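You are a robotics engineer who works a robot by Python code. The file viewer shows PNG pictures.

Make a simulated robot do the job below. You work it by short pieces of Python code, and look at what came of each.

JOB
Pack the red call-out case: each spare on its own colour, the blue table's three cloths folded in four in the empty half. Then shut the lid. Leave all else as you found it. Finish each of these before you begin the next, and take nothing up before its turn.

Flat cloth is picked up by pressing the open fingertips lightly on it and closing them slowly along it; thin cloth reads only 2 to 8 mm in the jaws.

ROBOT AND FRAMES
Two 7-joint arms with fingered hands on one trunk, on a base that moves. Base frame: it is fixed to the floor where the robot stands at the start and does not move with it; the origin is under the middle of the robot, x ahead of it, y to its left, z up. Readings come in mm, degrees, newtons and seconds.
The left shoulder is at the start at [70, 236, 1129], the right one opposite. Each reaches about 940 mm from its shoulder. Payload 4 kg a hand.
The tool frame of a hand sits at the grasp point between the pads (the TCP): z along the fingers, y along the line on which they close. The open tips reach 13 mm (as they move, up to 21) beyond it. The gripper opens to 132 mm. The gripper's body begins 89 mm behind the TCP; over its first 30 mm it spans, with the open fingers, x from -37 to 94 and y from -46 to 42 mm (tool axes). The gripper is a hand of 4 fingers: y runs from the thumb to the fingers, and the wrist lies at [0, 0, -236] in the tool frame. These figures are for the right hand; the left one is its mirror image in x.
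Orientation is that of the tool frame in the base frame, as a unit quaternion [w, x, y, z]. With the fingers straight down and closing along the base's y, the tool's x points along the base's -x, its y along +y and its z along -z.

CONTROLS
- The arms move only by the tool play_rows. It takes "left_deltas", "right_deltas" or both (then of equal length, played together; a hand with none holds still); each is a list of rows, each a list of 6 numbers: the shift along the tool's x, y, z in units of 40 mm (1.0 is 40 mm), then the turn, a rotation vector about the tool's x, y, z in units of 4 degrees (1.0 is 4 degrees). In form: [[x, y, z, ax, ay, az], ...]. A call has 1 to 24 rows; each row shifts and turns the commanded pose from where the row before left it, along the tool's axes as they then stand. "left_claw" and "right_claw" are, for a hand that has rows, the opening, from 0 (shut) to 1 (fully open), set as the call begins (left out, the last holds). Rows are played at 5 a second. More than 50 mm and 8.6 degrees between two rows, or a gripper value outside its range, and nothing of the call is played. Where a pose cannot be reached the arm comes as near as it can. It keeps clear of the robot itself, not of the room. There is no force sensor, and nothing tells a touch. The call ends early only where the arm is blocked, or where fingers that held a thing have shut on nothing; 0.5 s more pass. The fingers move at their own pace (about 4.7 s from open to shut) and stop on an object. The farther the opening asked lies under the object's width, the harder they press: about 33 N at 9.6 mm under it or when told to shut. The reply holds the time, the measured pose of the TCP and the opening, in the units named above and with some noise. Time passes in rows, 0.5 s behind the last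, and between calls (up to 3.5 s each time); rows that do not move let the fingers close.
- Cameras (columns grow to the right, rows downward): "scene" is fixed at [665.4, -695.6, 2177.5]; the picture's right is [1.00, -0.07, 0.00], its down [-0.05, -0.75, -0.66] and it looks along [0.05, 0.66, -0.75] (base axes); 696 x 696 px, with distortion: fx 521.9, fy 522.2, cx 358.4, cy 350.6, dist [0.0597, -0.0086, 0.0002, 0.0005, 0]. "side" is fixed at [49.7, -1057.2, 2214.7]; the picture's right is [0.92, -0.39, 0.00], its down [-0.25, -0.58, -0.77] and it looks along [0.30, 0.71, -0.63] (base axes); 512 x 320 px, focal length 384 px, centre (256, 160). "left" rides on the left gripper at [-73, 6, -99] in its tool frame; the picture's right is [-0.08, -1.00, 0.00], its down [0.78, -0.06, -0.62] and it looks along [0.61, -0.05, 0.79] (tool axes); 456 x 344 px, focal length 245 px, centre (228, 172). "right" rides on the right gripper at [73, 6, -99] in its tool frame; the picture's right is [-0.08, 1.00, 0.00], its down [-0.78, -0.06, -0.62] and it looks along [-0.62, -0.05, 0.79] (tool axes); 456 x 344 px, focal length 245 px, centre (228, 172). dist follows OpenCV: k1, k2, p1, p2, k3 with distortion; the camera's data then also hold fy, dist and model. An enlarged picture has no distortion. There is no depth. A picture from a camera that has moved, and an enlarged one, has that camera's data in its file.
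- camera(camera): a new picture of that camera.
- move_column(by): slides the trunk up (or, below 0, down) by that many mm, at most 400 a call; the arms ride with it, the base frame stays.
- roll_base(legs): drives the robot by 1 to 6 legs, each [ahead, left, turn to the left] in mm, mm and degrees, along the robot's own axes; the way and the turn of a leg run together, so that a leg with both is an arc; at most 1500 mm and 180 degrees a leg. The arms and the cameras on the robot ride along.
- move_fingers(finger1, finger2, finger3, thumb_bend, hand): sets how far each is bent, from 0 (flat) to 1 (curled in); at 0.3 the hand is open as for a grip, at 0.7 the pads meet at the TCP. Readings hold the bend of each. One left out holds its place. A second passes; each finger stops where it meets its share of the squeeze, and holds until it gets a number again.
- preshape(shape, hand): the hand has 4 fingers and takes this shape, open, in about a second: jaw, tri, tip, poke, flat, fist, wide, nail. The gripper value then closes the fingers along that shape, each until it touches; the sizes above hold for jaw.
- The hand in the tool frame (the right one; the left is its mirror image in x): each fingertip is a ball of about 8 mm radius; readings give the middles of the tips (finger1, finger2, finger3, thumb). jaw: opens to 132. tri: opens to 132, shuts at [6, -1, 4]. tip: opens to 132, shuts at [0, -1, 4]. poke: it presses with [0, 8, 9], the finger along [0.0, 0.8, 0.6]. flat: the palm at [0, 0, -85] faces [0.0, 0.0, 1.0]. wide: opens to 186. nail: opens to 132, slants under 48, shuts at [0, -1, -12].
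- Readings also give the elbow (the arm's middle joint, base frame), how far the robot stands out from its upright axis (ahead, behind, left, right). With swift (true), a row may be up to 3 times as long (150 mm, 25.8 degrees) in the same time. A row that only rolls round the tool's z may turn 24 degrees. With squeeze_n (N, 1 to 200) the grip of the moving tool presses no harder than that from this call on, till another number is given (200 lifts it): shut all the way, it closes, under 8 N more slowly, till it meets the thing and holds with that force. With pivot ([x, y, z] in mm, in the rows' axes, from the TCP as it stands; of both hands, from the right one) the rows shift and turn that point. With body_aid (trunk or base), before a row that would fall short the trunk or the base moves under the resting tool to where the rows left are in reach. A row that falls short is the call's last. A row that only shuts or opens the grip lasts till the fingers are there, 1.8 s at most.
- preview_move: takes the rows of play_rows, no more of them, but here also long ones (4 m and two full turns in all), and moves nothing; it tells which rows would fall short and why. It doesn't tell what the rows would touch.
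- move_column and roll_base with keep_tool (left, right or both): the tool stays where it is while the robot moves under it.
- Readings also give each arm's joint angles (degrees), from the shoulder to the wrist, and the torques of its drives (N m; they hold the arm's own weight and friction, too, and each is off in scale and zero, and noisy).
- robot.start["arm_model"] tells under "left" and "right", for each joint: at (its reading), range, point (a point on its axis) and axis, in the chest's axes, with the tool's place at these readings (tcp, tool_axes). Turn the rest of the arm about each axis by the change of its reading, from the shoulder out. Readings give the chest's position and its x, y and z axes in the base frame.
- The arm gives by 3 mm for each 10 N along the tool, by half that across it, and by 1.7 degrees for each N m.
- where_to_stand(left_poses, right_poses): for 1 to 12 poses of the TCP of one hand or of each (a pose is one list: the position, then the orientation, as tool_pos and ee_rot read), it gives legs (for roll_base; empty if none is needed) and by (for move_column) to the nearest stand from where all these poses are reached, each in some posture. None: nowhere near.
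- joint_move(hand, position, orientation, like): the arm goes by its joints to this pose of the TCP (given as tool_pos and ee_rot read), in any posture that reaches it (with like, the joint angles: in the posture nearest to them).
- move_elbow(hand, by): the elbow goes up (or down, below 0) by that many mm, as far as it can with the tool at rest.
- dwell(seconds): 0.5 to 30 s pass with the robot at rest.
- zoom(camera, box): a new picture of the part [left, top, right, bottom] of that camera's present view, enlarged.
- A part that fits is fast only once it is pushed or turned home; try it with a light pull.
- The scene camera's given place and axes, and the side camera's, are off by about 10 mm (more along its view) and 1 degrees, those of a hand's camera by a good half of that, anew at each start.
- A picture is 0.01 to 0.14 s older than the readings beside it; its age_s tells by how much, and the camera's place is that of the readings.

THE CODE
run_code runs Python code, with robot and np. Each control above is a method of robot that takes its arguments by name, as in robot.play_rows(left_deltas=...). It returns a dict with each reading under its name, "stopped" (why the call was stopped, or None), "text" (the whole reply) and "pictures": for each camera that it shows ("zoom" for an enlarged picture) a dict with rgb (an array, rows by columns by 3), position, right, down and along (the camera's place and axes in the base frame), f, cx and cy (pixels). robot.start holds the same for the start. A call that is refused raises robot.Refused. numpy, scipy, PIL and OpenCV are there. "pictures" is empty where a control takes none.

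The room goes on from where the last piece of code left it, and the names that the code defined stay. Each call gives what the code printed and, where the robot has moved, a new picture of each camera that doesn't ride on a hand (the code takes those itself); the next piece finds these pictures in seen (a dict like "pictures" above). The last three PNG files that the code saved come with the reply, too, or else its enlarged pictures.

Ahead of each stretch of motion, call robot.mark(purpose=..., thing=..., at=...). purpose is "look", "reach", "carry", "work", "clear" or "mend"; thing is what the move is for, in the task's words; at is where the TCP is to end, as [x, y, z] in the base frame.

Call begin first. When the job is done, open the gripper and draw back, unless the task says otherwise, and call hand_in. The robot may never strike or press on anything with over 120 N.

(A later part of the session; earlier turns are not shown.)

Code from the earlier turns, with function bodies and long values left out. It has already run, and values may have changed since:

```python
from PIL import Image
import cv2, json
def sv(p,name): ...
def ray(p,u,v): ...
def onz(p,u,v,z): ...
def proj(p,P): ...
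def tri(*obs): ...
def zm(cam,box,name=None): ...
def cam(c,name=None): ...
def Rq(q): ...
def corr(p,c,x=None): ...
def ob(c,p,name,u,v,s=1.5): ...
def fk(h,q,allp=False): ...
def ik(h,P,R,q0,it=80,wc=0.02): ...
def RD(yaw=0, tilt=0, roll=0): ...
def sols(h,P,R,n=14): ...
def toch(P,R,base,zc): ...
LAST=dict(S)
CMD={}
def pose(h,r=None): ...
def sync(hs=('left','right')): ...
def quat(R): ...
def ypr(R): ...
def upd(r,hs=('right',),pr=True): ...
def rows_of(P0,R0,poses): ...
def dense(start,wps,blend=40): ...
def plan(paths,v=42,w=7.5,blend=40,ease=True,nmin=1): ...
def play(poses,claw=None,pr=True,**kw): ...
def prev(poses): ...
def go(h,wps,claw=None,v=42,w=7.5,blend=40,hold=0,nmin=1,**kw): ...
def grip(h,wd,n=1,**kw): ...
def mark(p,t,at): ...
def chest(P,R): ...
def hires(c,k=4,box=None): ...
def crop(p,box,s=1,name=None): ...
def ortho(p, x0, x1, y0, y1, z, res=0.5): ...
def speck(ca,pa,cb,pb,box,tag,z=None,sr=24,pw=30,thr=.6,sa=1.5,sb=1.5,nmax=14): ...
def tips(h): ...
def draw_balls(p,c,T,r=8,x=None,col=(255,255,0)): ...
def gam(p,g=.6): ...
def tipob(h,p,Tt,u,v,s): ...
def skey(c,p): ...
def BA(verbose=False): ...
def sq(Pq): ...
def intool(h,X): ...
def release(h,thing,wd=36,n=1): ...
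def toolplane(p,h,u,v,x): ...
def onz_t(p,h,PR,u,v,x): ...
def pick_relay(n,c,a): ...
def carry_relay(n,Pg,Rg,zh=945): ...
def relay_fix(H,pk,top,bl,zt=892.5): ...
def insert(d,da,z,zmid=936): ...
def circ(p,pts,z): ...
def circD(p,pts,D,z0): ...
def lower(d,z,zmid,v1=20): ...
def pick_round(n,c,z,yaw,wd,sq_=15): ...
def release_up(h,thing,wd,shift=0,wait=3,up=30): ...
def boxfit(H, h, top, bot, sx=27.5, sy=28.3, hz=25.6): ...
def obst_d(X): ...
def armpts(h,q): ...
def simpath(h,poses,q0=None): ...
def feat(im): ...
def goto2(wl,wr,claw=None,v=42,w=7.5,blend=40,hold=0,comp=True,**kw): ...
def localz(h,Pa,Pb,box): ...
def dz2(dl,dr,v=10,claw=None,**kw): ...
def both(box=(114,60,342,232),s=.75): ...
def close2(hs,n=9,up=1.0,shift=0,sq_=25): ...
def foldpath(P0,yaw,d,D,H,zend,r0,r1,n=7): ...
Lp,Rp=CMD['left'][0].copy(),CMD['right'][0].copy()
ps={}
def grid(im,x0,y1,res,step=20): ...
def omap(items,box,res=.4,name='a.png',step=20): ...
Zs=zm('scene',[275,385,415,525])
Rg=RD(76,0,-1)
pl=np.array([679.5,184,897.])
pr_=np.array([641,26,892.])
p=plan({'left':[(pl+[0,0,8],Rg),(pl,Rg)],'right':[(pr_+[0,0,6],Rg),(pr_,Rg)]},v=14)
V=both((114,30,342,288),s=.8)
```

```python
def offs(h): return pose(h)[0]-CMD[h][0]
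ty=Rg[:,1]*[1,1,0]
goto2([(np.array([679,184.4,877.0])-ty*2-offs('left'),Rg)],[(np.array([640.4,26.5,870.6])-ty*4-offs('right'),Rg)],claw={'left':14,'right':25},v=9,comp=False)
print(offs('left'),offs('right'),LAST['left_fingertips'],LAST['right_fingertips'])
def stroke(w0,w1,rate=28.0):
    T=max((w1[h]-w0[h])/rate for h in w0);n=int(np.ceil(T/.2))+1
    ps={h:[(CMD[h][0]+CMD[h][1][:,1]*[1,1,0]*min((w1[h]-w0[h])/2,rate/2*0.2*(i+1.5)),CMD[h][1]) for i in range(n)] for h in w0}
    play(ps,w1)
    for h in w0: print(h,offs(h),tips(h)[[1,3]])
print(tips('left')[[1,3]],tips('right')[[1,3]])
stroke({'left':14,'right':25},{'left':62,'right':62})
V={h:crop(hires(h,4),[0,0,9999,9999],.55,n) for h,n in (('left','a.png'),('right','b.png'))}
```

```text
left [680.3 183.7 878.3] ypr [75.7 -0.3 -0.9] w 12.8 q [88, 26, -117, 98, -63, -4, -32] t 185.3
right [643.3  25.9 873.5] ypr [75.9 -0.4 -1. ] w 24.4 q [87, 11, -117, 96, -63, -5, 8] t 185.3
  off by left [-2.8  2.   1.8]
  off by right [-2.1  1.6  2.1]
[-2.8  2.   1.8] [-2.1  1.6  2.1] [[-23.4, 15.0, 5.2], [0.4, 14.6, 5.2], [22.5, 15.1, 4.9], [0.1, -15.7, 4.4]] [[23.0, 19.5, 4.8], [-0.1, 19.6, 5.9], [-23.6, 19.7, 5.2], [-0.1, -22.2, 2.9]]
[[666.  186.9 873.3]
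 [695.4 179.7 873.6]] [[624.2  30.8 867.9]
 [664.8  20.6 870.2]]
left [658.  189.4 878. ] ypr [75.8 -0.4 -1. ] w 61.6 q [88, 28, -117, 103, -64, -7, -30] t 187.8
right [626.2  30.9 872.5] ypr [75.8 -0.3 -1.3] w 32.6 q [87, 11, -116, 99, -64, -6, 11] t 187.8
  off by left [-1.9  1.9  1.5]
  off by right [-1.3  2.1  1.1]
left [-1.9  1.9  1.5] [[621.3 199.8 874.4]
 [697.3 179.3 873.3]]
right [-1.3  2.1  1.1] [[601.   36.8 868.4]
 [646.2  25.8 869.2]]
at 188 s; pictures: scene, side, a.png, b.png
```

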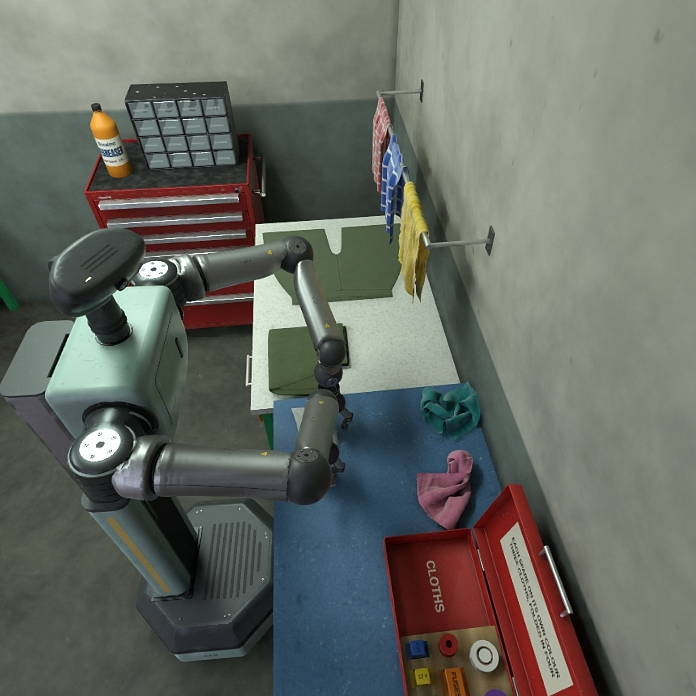

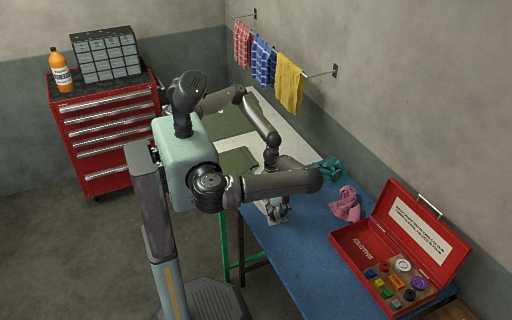

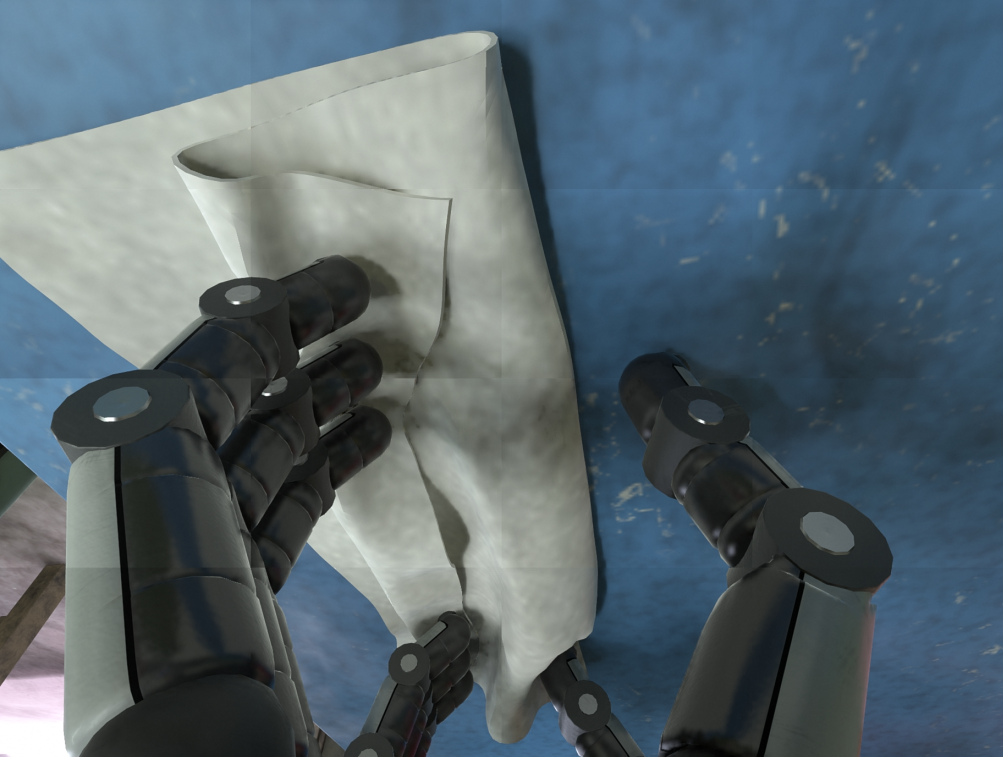

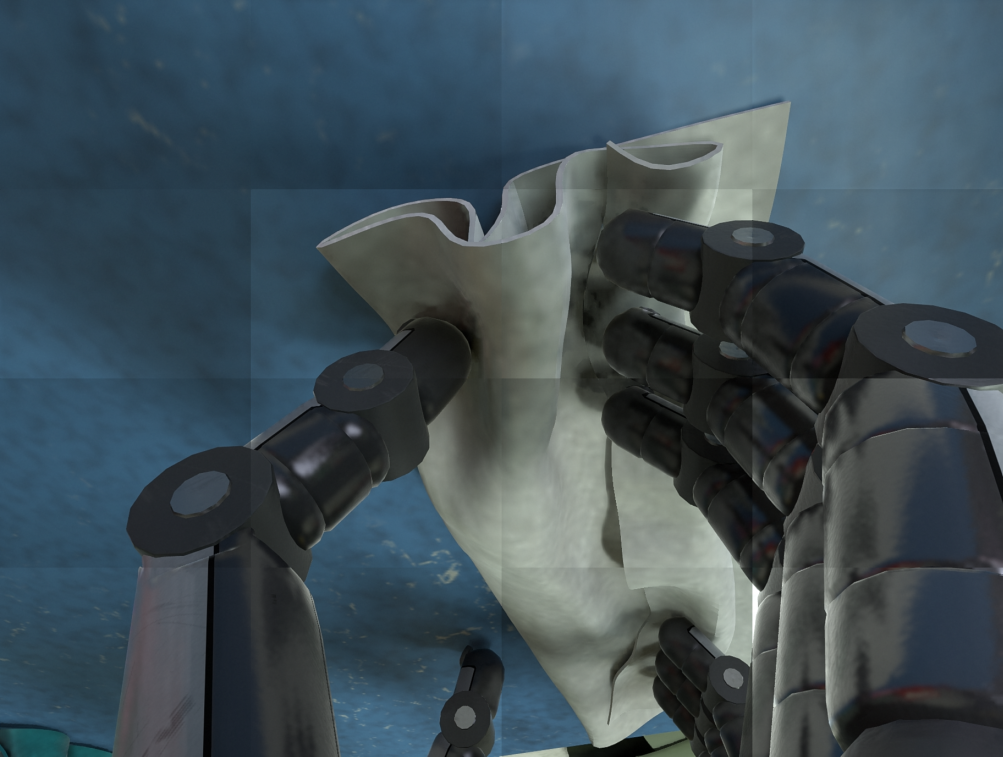

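```python
r=upd(robot.dwell(seconds=0.5),('left','right'));print(r['left_fingertips'],r['right_fingertips'],r['right_bend'],r['right_joint torques'],r['left_joint torques'])
print(r['text'])
cam('right','a.png');
```

```text
left [658.  189.4 877.9] ypr [75.8 -0.3 -0.9] w 62.7 q [88, 28, -117, 103, -64, -7, -30] t 188.3
right [626.4  30.9 872.8] ypr [75.8 -0.3 -1.3] w 31.9 q [87, 11, -116, 99, -64, -6, 11] t 188.3
[[-23.0, 38.7, 4.4], [-0.1, 38.8, 5.4], [23.7, 39.5, 4.9], [0.1, -40.7, 4.0]] [[23.1, 24.3, 4.5], [0.4, 25.8, 4.7], [-24.3, 27.1, 5.7], [-1.0, -22.1, 3.4]] [0.6, 0.59, 0.59, 0.62] [19.02, 1.07, 6.23, 0.14, 0.01, -0.3, 0.03] [17.07, -0.49, 5.12, 0.37, -0.43, 0.11, -0.19]
time: 188.3
left_tool_pos: [658.0, 189.4, 877.9]
left_ee_rot: [-0.007, -0.614, 0.789, 0.005]
left_width: 62.7
left_shape: jaw
left_bend: [0.51, 0.51, 0.51, 0.51]
left_fingertips: [[-23.0, 38.7, 4.4], [-0.1, 38.8, 5.4], [23.7, 39.5, 4.9], [0.1, -40.7, 4.0]]
left_joint angles: [88.1, 28.2, -116.8, 103.3, -63.5, -6.9, -29.8]
left_joint torques: [17.07, -0.49, 5.12, 0.37, -0.43, 0.11, -0.19]
left_elbow: [588.1, 429.0, 1322.9]
right_tool_pos: [626.4, 30.9, 872.8]
right_ee_rot: [-0.009, -0.614, 0.789, 0.007]
right_width: 31.9
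right_shape: jaw
right_bend: [0.6, 0.59, 0.59, 0.62]
right_fingertips: [[23.1, 24.3, 4.5], [0.4, 25.8, 4.7], [-24.3, 27.1, 5.7], [-1.0, -22.1, 3.4]]
right_joint angles: [86.9, 11.1, -116.2, 99.3, -63.9, -6.2, 10.8]
right_joint torques: [19.02, 1.07, 6.23, 0.14, 0.01, -0.3, 0.03]
right_elbow: [607.0, -221.0, 1314.9]
trunk travel left (down, up): [-827.0, 113.0]
robot x, y, heading: [193.7, 59.6, -0.8]
stands out: [540.0, 290.0, 450.0, 340.0]
chest position: [199.3, 59.4, 1347.0]
chest axes: [[0.9999, -0.0111, -0.0031], [0.0111, 0.9999, -0.0004], [0.0031, 0.0004, 1.0]]
at 188 s; pictures: scene, side, a.png
```

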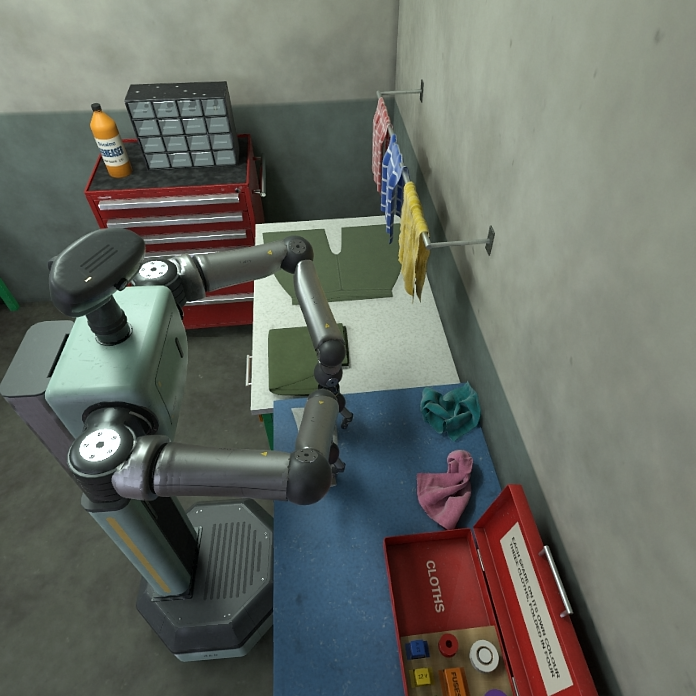

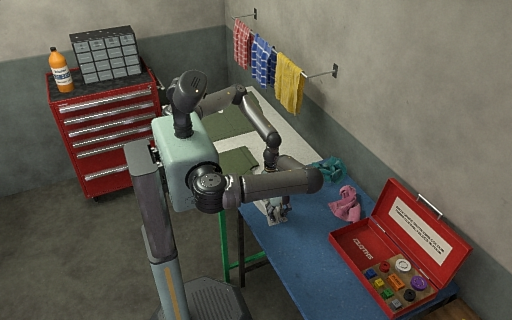

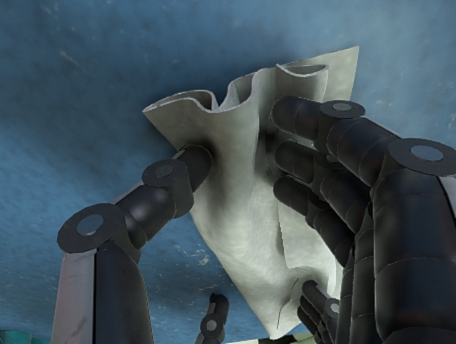

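```python
P,R=CMD['right'];ty=R[:,1]*[1,1,0];n=14
pr_=[(P+ty*14*0.2*(i+1.5)+[0,0,.3],R) for i in range(n)]
Pe=pr_[-1][0];pr_+=[(Pe+ty*3+[0,0,7],R),(Pe+ty*5+[0,0,20],R),(Pe+ty*5+[0,0,32],R)]
P,R=CMD['left']
pl=[(P+[0,0,z],R) for z in (6,18,28)];Pe=pl[-1][0]
pl+=[(Pe+np.array([-14,22,0])*min(1,(i+1)/6),R) for i in range(len(pr_)-3)]
play({'left':pl[:3],'right':pr_[:3]},{'right':132},pr=False) if False else None
# the left fingers must not close while they still lie on the cloth: lift them first
play({'left':pl[:3]},None)
play({'left':pl[3:]+[pl[-1]]*3,'right':pr_},{'left':14,'right':132})
print(LAST['right_fingertips'])
V={h:crop(hires(h,4),[0,0,9999,9999],.55,n) for h,n in (('left','a.png'),('right','b.png'))}
omap([(V['left'],'left',869),(V['right'],'right',862)],(510,720,-40,300),name='c.png')
```

```text
left [657.5 190.1 905.8] ypr [75.7 -0.3 -0.8] w 62.9 q [91, 29, -115, 106, -66, -5, -28] t 189.4
  off by left [-2.4  2.6  1.3]
left [643.8 211.8 905.7] ypr [75.7 -0.3 -0.9] w 13.2 q [91, 33, -116, 110, -66, -7, -29] t 193.1
right [582.4  40.6 904.3] ypr [75.8 -0.3 -0.8] w 132.0 q [89, 11, -114, 110, -67, -8, 21] t 193.1
  off by left [-2.1  2.3  1.2]
[[23.2, 74.0, 5.3], [0.0, 73.9, 4.5], [-23.4, 73.9, 4.8], [-0.1, -75.5, 3.5]]
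at 193 s; pictures: scene, side, a.png, b.png, c.png
```

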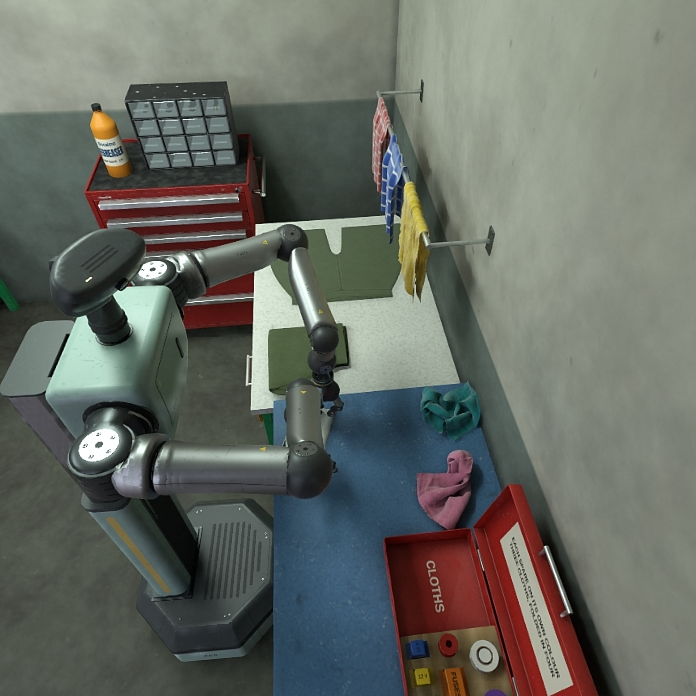

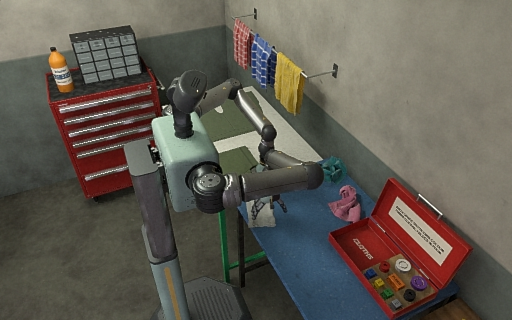

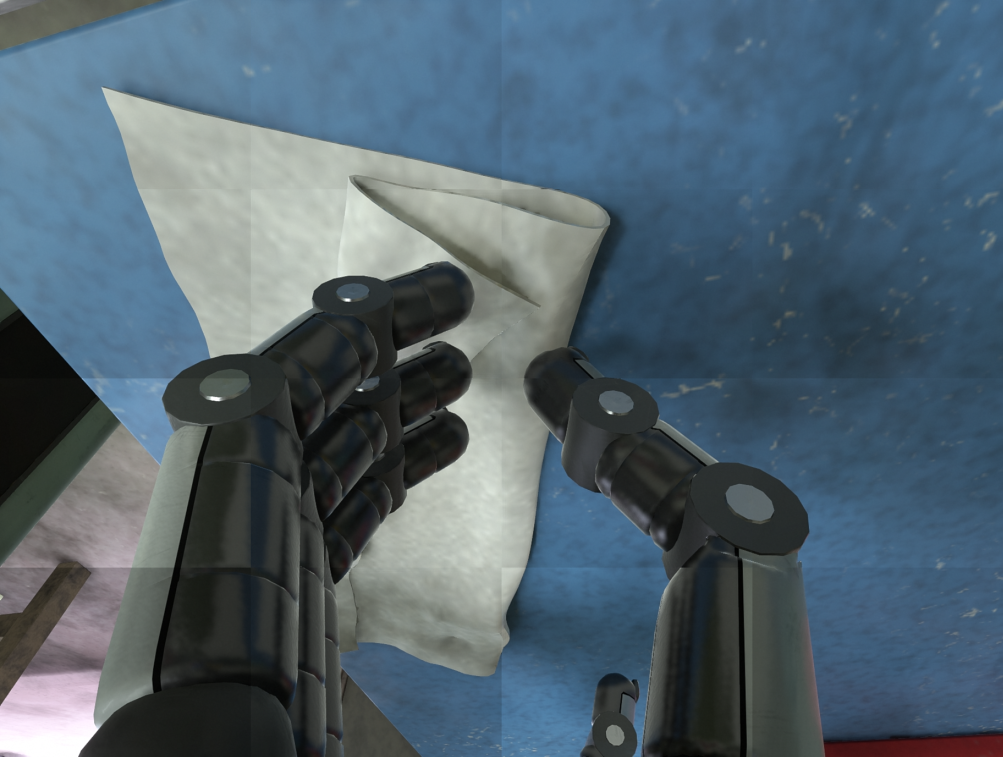

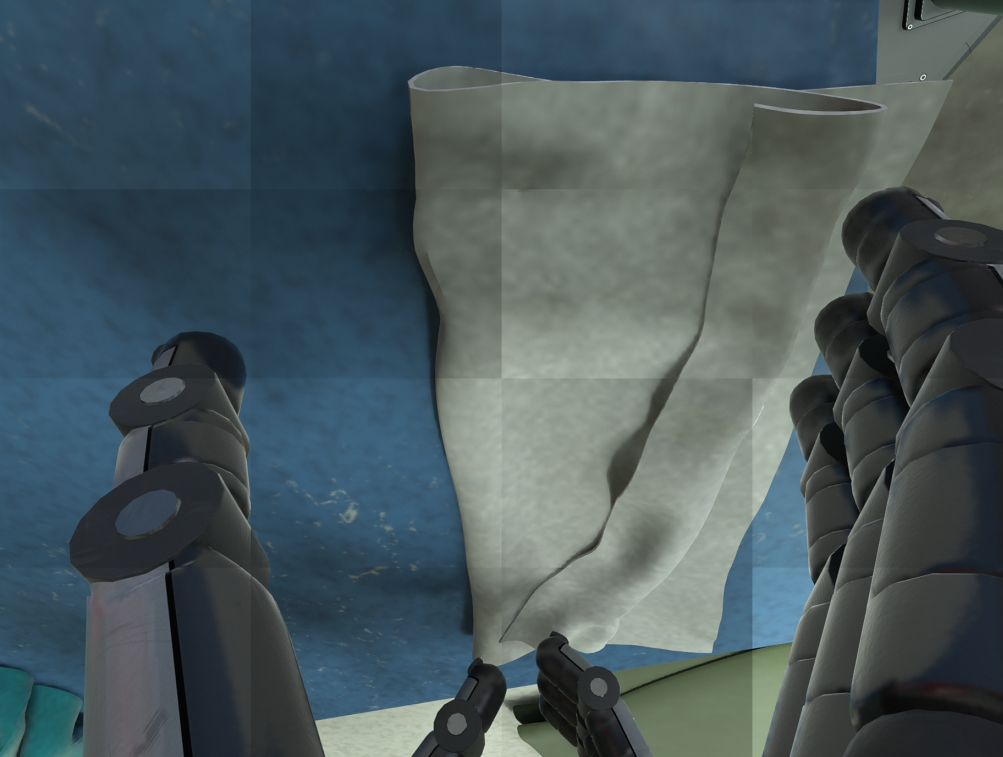

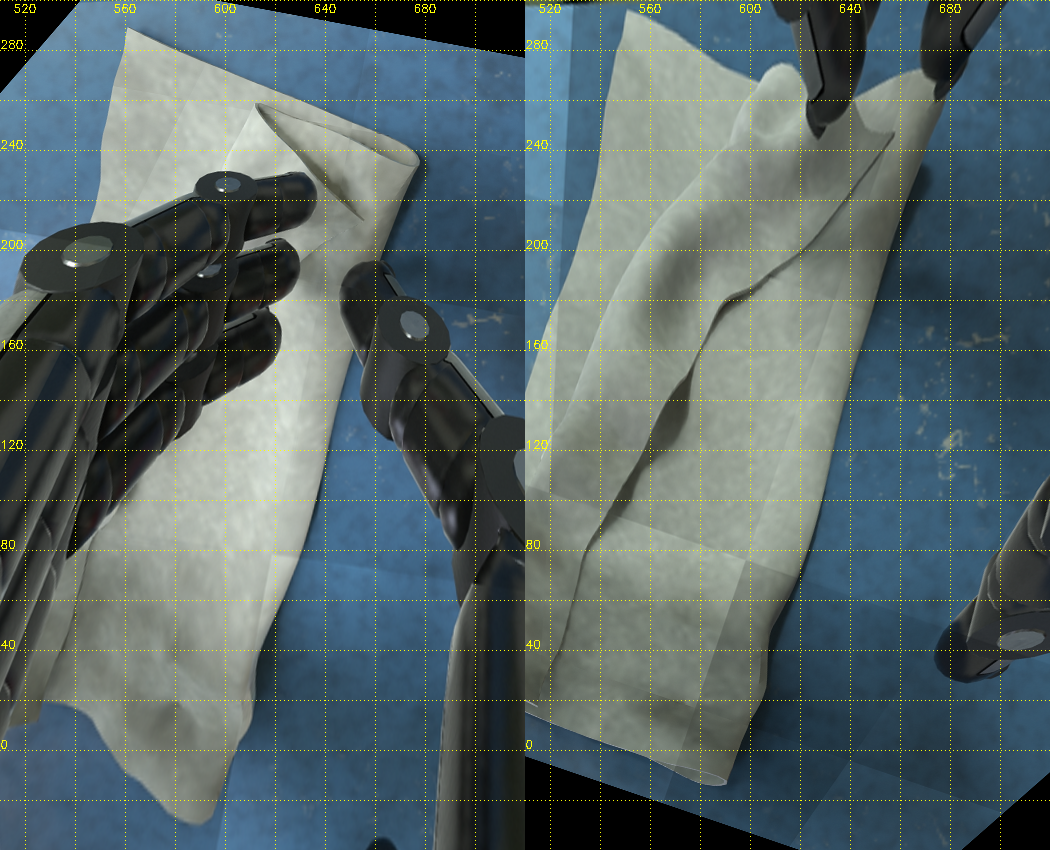

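```python
mark('mend','white cloth',[587,20,870])
Rg=RD(72,0,-0.7);nn=-Rg[:,1]*[1,1,0]
pl=np.array([647,152,899.])-nn*17;pr_=np.array([603,15,894.])-nn*17
p=plan({'left':[(pl,Rg)],'right':[(pr_,Rg)]},v=14);print(prev(p))
goto2([(pl,Rg)],[(pr_,Rg)],claw={'left':34,'right':34},v=4.5)
print(tips('left'),tips('right'),armpts('left',LAST['left_joint angles'])[4:6],armpts('right',LAST['right_joint angles'])[4:6])
V=both((114,30,342,288),s=.8)
```

```text
every row is in reach
left fingertips at the last pose, as now bent (base frame): [[621.0, 186.0, 895.0], [614.0, 164.0, 895.0], [607.0, 142.0, 895.0], [644.0, 154.0, 897.0]]
right fingertips at the last pose, as now bent (base frame): [[509.0, 22.0, 890.0], [516.0, 44.0, 890.0], [523.0, 66.0, 890.0], [658.0, -2.0, 889.0]]
left [629.4 157.  899.1] ypr [72.  -0.4 -0.7] w 33.7 q [90, 25, -115, 109, -66, -8, -25] t 196.2
right [587.2  20.5 893.2] ypr [71.8 -0.3 -0.8] w 33.7 q [88, 14, -115, 110, -67, -9, 22] t 196.2
  off by left [-2.9  1.3  0.9]
[[612.8 186.6 894.7]
 [605.6 164.3 893.2]
 [598.7 143.3 893.2]
 [654.8 147.8 894.8]] [[557.6   6.1 888.8]
 [563.5  28.3 888.9]
 [570.3  50.  888.4]
 [612.8  11.6 888.9]] [[ 642.1  161.1 1214.2]
 [ 630.6  159.5 1136.6]] [[ 601.8   23.4 1208.2]
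 [ 588.1   22.2 1130.9]]
at 196 s; pictures: scene, side, a.png, b.png
```

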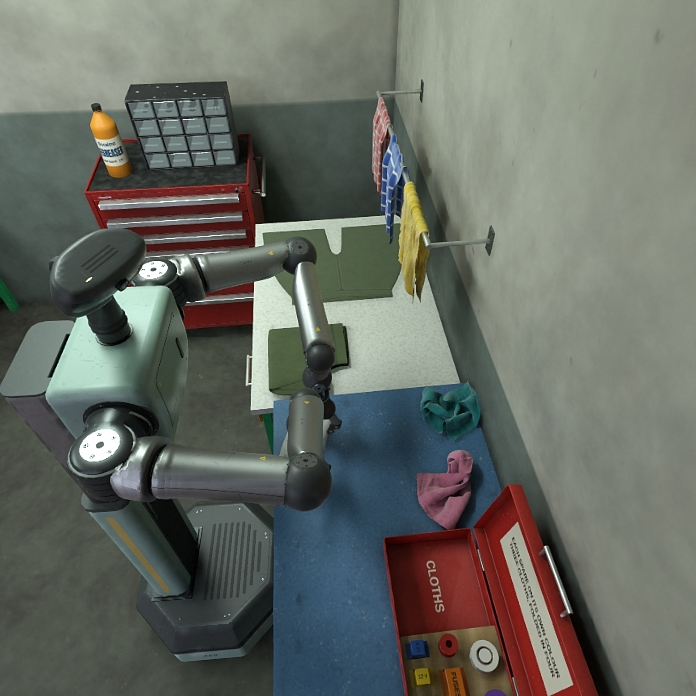

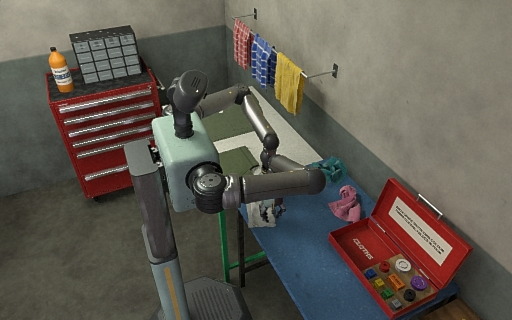

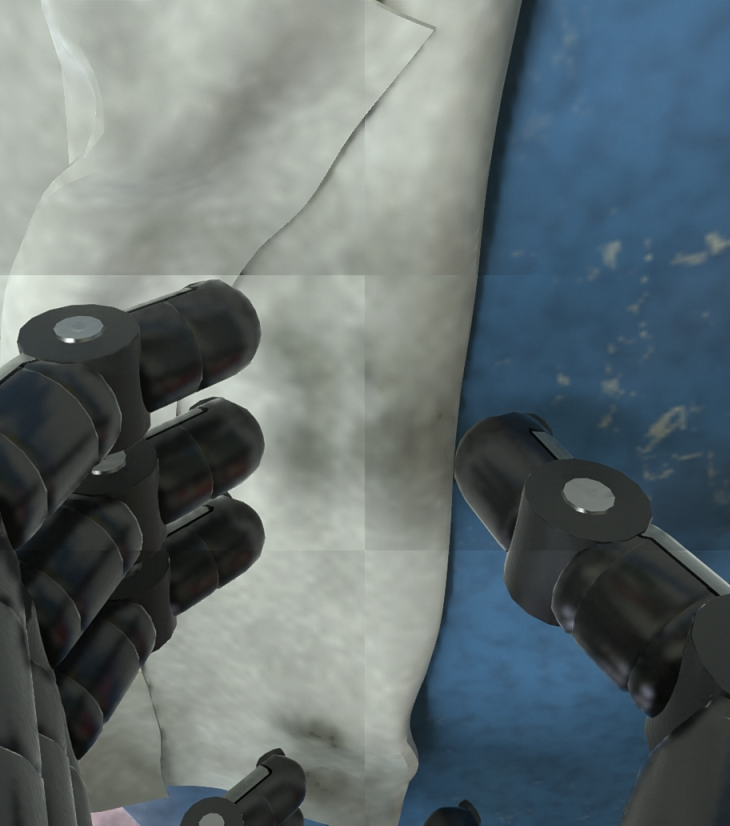

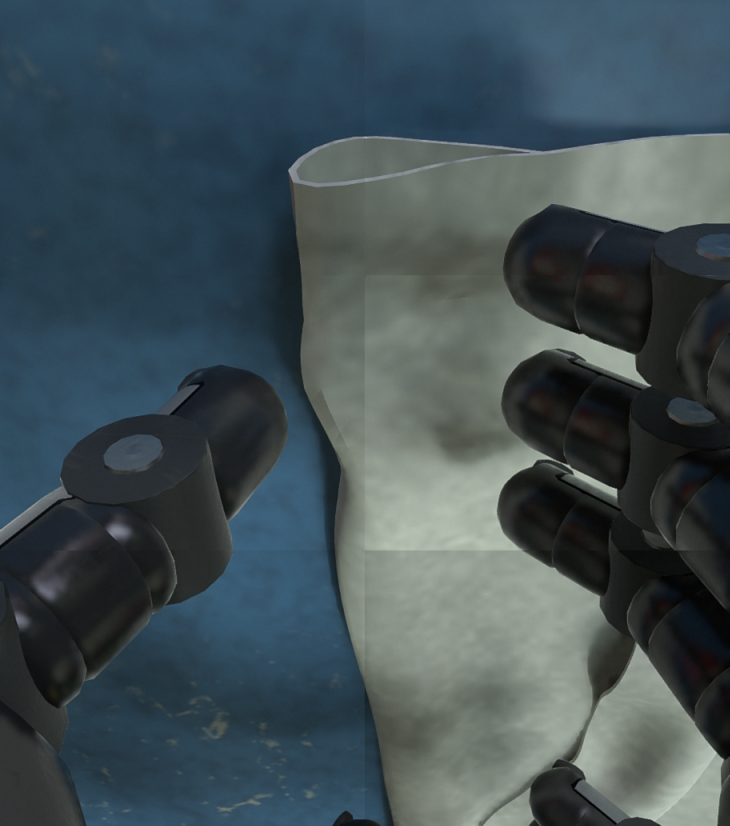

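```python
dz2(876.0-pose('left')[0][2],870.3-pose('right')[0][2])
def pinch(hs,n=1):
    r=play({h:[CMD[h]]*n for h in hs},{h:0 for h in hs},pr=False,squeeze_n=25)
    for h in hs: print(h,'w',LAST[h+'_width'],'err',offs(h),LAST[h+'_fingertips'],LAST['time'])
print(LAST['time'])
pinch(['left','right'])
V=both(s=.8)
```

```text
left cmd [632.3 155.7 875.1] err [-3.   1.9  2.6] tq [15.64, -0.57, 4.79, -0.14, 0.1, 0.04, -0.23] tips z [4.6 5.  5.5 4. ]
right cmd [587.4  19.7 870.7] err [-1.1  1.2  2.1] tq [16.87, 0.54, 6.47, 0.6, 0.0, 0.07, -0.01] tips z [4.8 4.6 4.9 3.9]
197.3
left w 0.0 err [-1.4 -0.2  2.9] [[-22.2, -0.7, 3.4], [0.0, 12.9, 6.1], [23.4, -7.8, 1.1], [0.6, -3.2, 2.3]] 200.2
right w 0.0 err [-0.   1.9  2. ] [[22.9, -8.2, -0.6], [0.4, 11.5, 5.0], [-23.0, -4.3, 2.9], [0.1, 1.2, -1.1]] 200.2
at 201 s; pictures: scene, side, a.png, b.png
```

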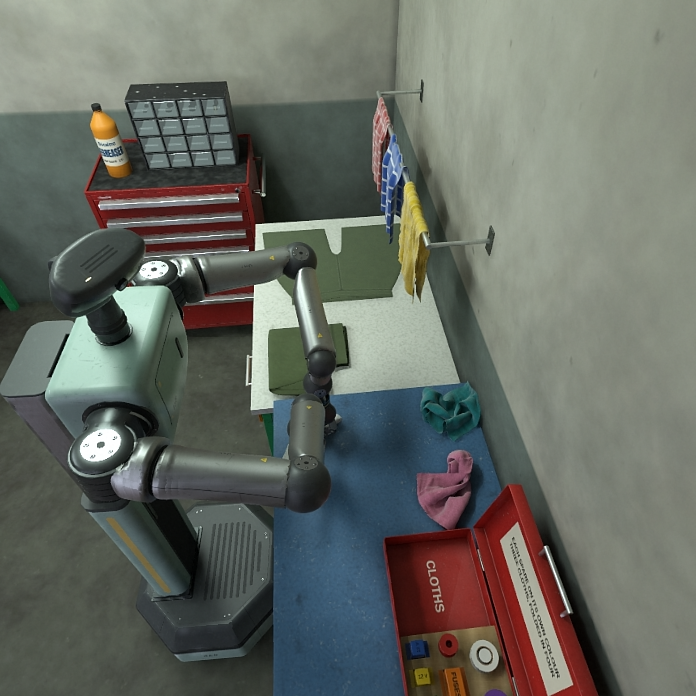

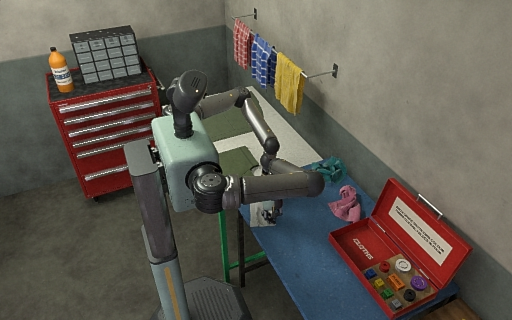

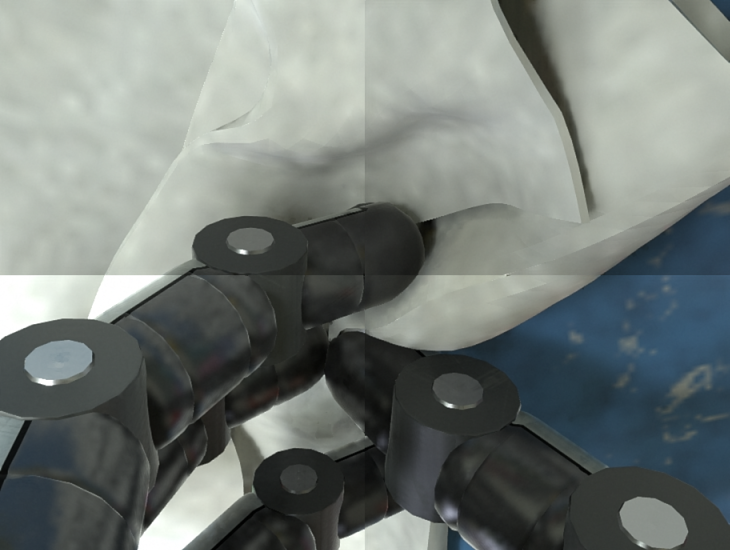

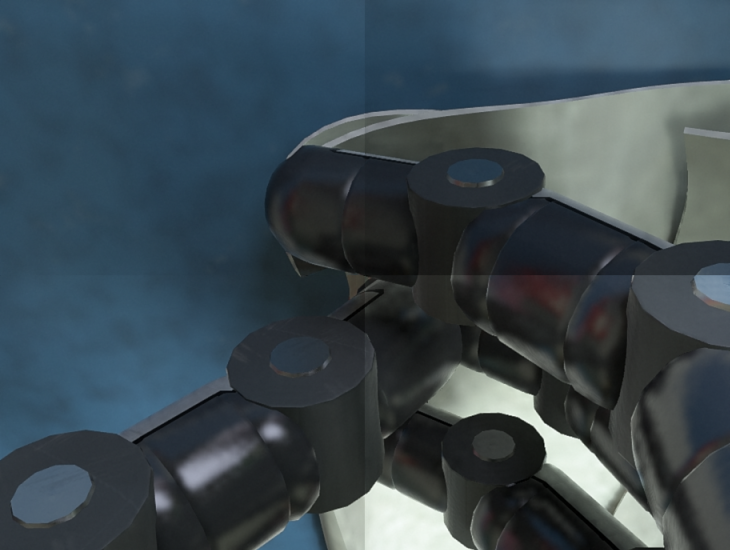

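```python
dz2(30,30,v=10)
print(LAST['left_fingertips'],LAST['right_fingertips'])
V={h:crop(hires(h,4),[0,0,9999,9999],.55,n) for h,n in (('left','a.png'),('right','b.png'))}
```

```text
left cmd [632.3 155.7 905.1] err [-2.2  1.9  1.2] tq [17.51, -0.88, 6.3, -0.05, 0.0, 0.16, -0.2] tips z [-1.   7.5 -0.9 -1.1]
right cmd [587.4  19.7 900.7] err [-0.8  1.2 -0.5] tq [19.68, -0.29, 8.19, 0.8, 0.13, 0.13, 0.06] tips z [ 1.   5.5  1.3 -0.2]
[[-23.2, -9.5, -1.0], [-0.1, 15.6, 7.5], [22.9, -12.2, -0.9], [0.5, 7.2, -1.1]] [[23.3, -4.9, 1.0], [-0.1, 13.8, 5.5], [-23.2, -4.7, 1.3], [0.2, 2.6, -0.2]]
at 207 s; pictures: scene, side, a.png, b.png
```

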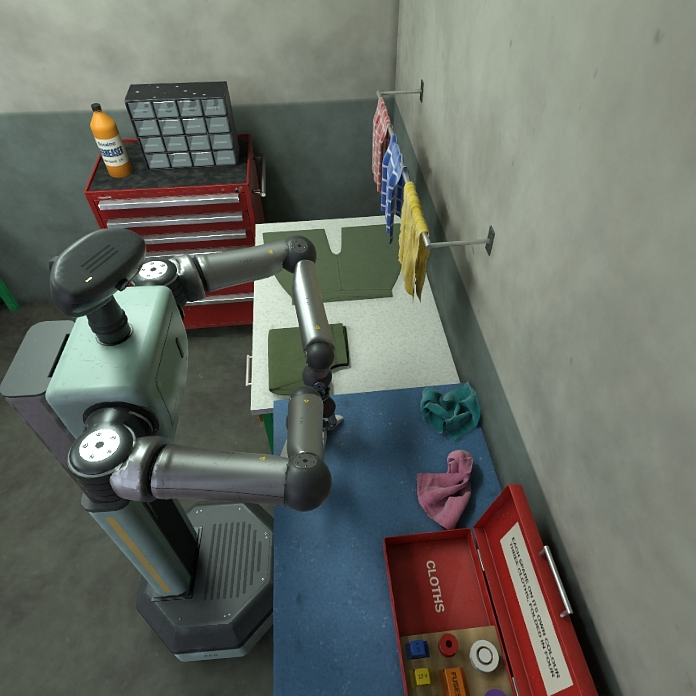

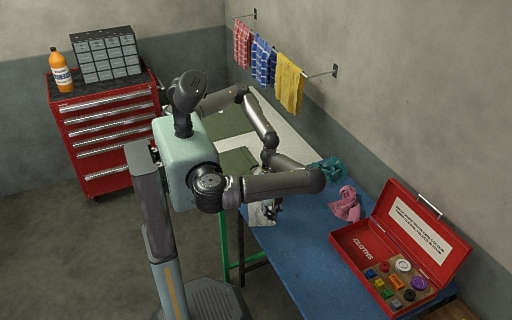

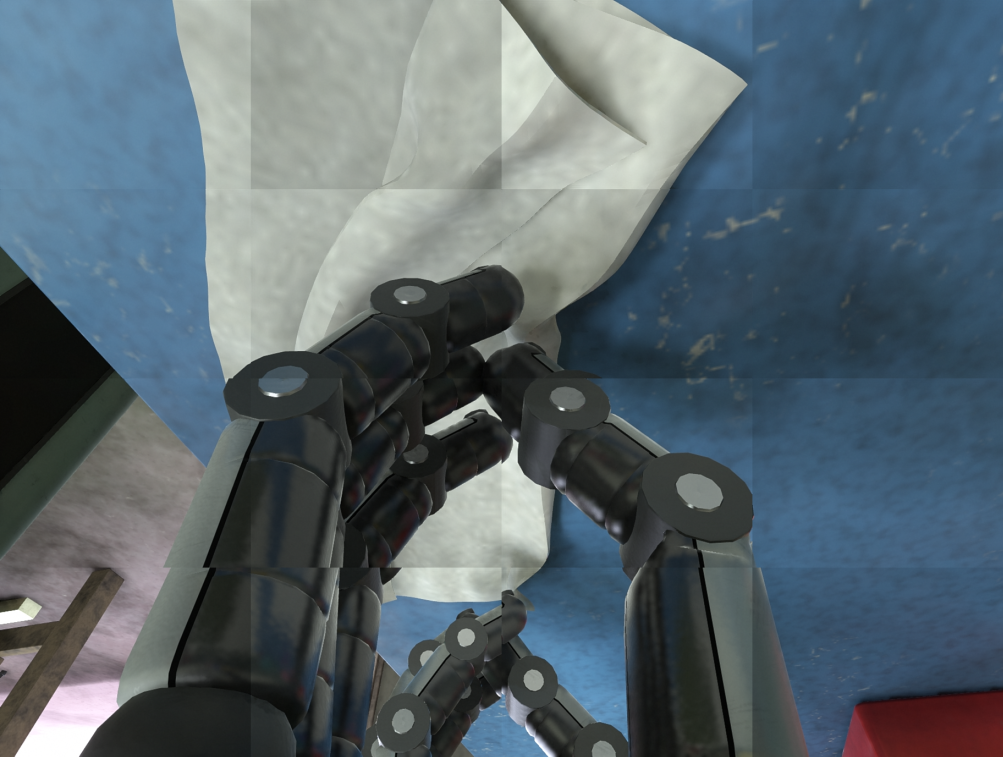

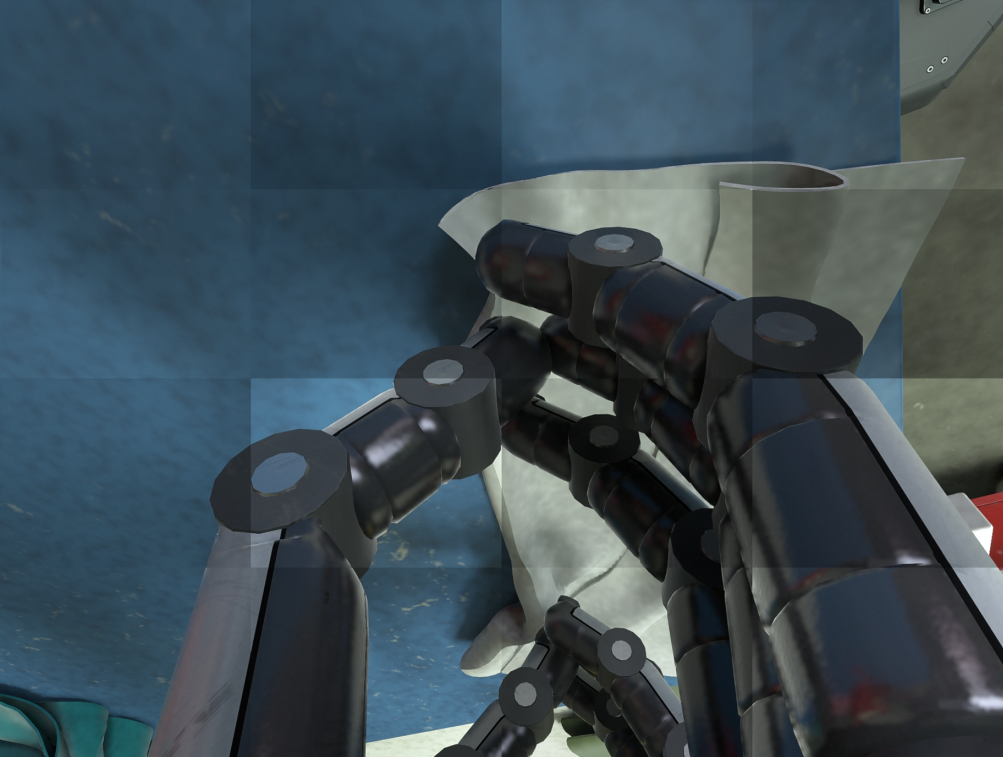

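```python
mark('mend','white cloth',[580,255,877])
Lp,Rp=CMD['left'][0].copy(),CMD['right'][0].copy()
p=plan({'left':[(Lp+[0,0,12],RD(72,0,-.7)),([590,250,945],RD(76,0,-1))],'right':[(Rp+[0,0,12],RD(72,0,-.7)),([640,-90,1000],RD(85,25,0))]},v=14,w=4,blend=10);print(prev(p),len(p['left']))
for h in p: p[h]=[CMD[h]]+p[h]
play(p,{'left':48,'right':55})
V={h:crop(hires(h,4),[0,0,9999,9999],.55,n) for h,n in (('left','a.png'),('right','b.png'))}
omap([(V['left'],'left',867),(V['right'],'right',861)],(460,720,-40,320),res=.45,name='c.png')
```

```text
every row is in reach
left fingertips at the last pose, as now bent (base frame): [[592.0, 275.0, 941.0], [578.0, 254.0, 939.0], [581.0, 230.0, 941.0], [591.0, 251.0, 942.0]]
right fingertips at the last pose, as now bent (base frame): [[637.0, -108.0, 987.0], [628.0, -85.0, 995.0], [641.0, -66.0, 1007.0], [642.0, -88.0, 1000.0]] 13
left [587.4 251.2 945.4] ypr [76.  -0.5 -1.2] w 47.5 q [96, 44, -116, 126, -69, -8, -24] t 211.2
right [ 639.2  -89.1 1000.5] ypr [85.  24.8  0.1] w 55.2 q [97, 56, -111, 122, -52, 4, -21] t 211.2
  off by left [-2.6  1.2  0.4]
at 211 s; pictures: scene, side, a.png, b.png, c.png
```

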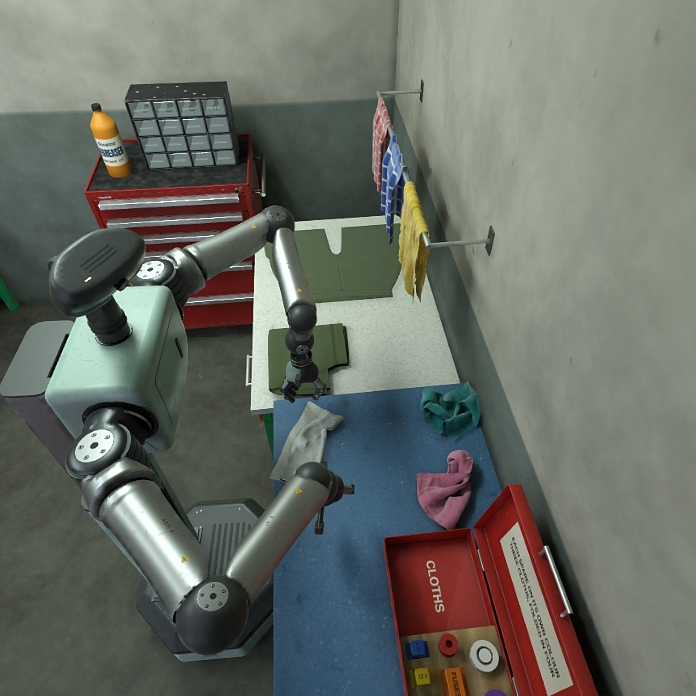

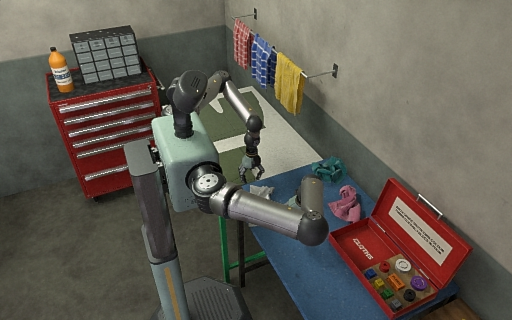

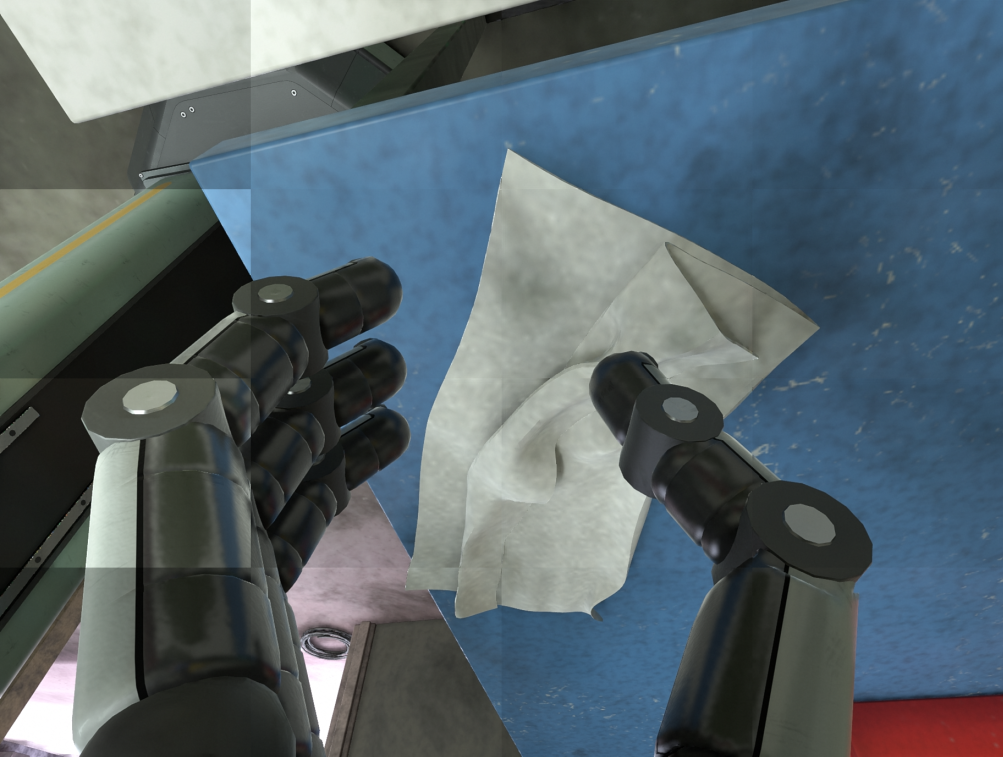

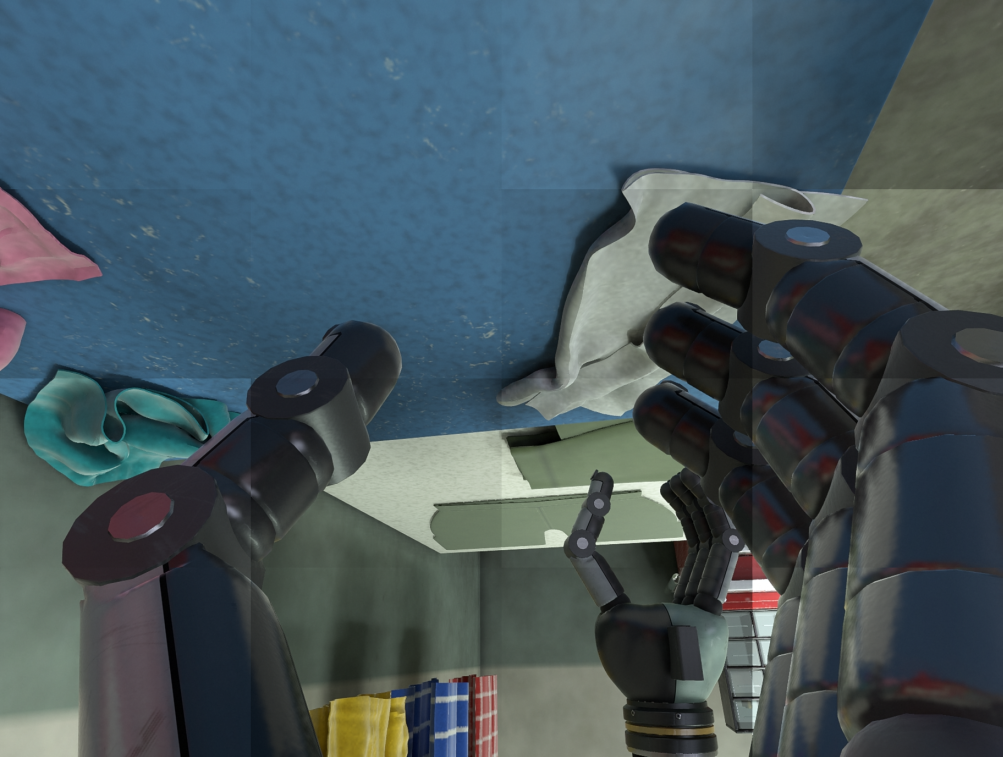

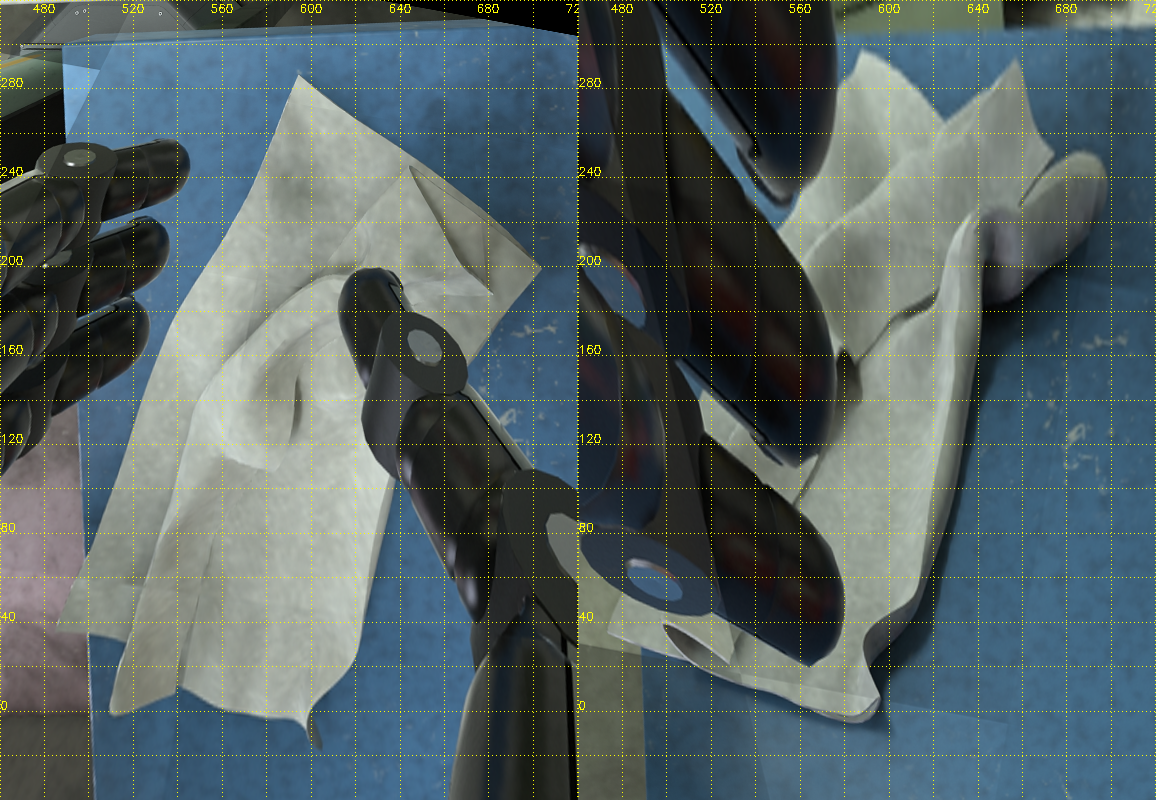

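```python
Rg=RD(58,0,-1.2);ty=Rg[:,1]*[1,1,0]
f2=np.array([589.0,264.5,0]);c=f2-ty*28
goto2([([c[0],c[1],893],Rg)],None,claw={'left':39},v=14,hold=0)
print(tips('left'))
dz2(875.6-pose('left')[0][2],None)
def ridge(hs,wd=14):
    r=play({h:[CMD[h]]*2 for h in hs},{h:wd for h in hs},pr=False,squeeze_n=25)
    for h in hs: print(h,'w',LAST[h+'_width'],'err',offs(h),LAST[h+'_fingertips'],LAST['time'])
H=hires('left',4,(114,60,342,232));crop(H,[0,0,9999,9999],.8,'a.png')
ridge(['left'])
H=hires('left',4,(114,60,342,232));crop(H,[0,0,9999,9999],.8,'b.png');
```

```text
left [612.4 250.3 893. ] ypr [58.1 -0.2 -1. ] w 38.7 q [92, 40, -120, 116, -63, -11, -48] t 212.9
  off by left [-2.2  1.5  0.3]
[[601.4 285.  888.8]
 [589.6 264.7 887.9]
 [576.1 245.6 888.1]
 [636.2 234.9 888.3]]
left cmd [614.6 248.8 875.3] err [-1.5  0.2  2.9] tq [12.71, -0.14, 3.46, 0.96, 0.03, 0.34, -0.25] tips z [4.6 5.6 5.5 3.4]
left w 13.0 err [-2.9  0.7  2.7] [[-22.8, 14.8, 5.6], [-0.8, 15.2, 5.0], [23.5, 14.0, 5.9], [-0.4, -14.2, 3.2]] 215.7
at 216 s; pictures: scene, side, a.png, b.png
```

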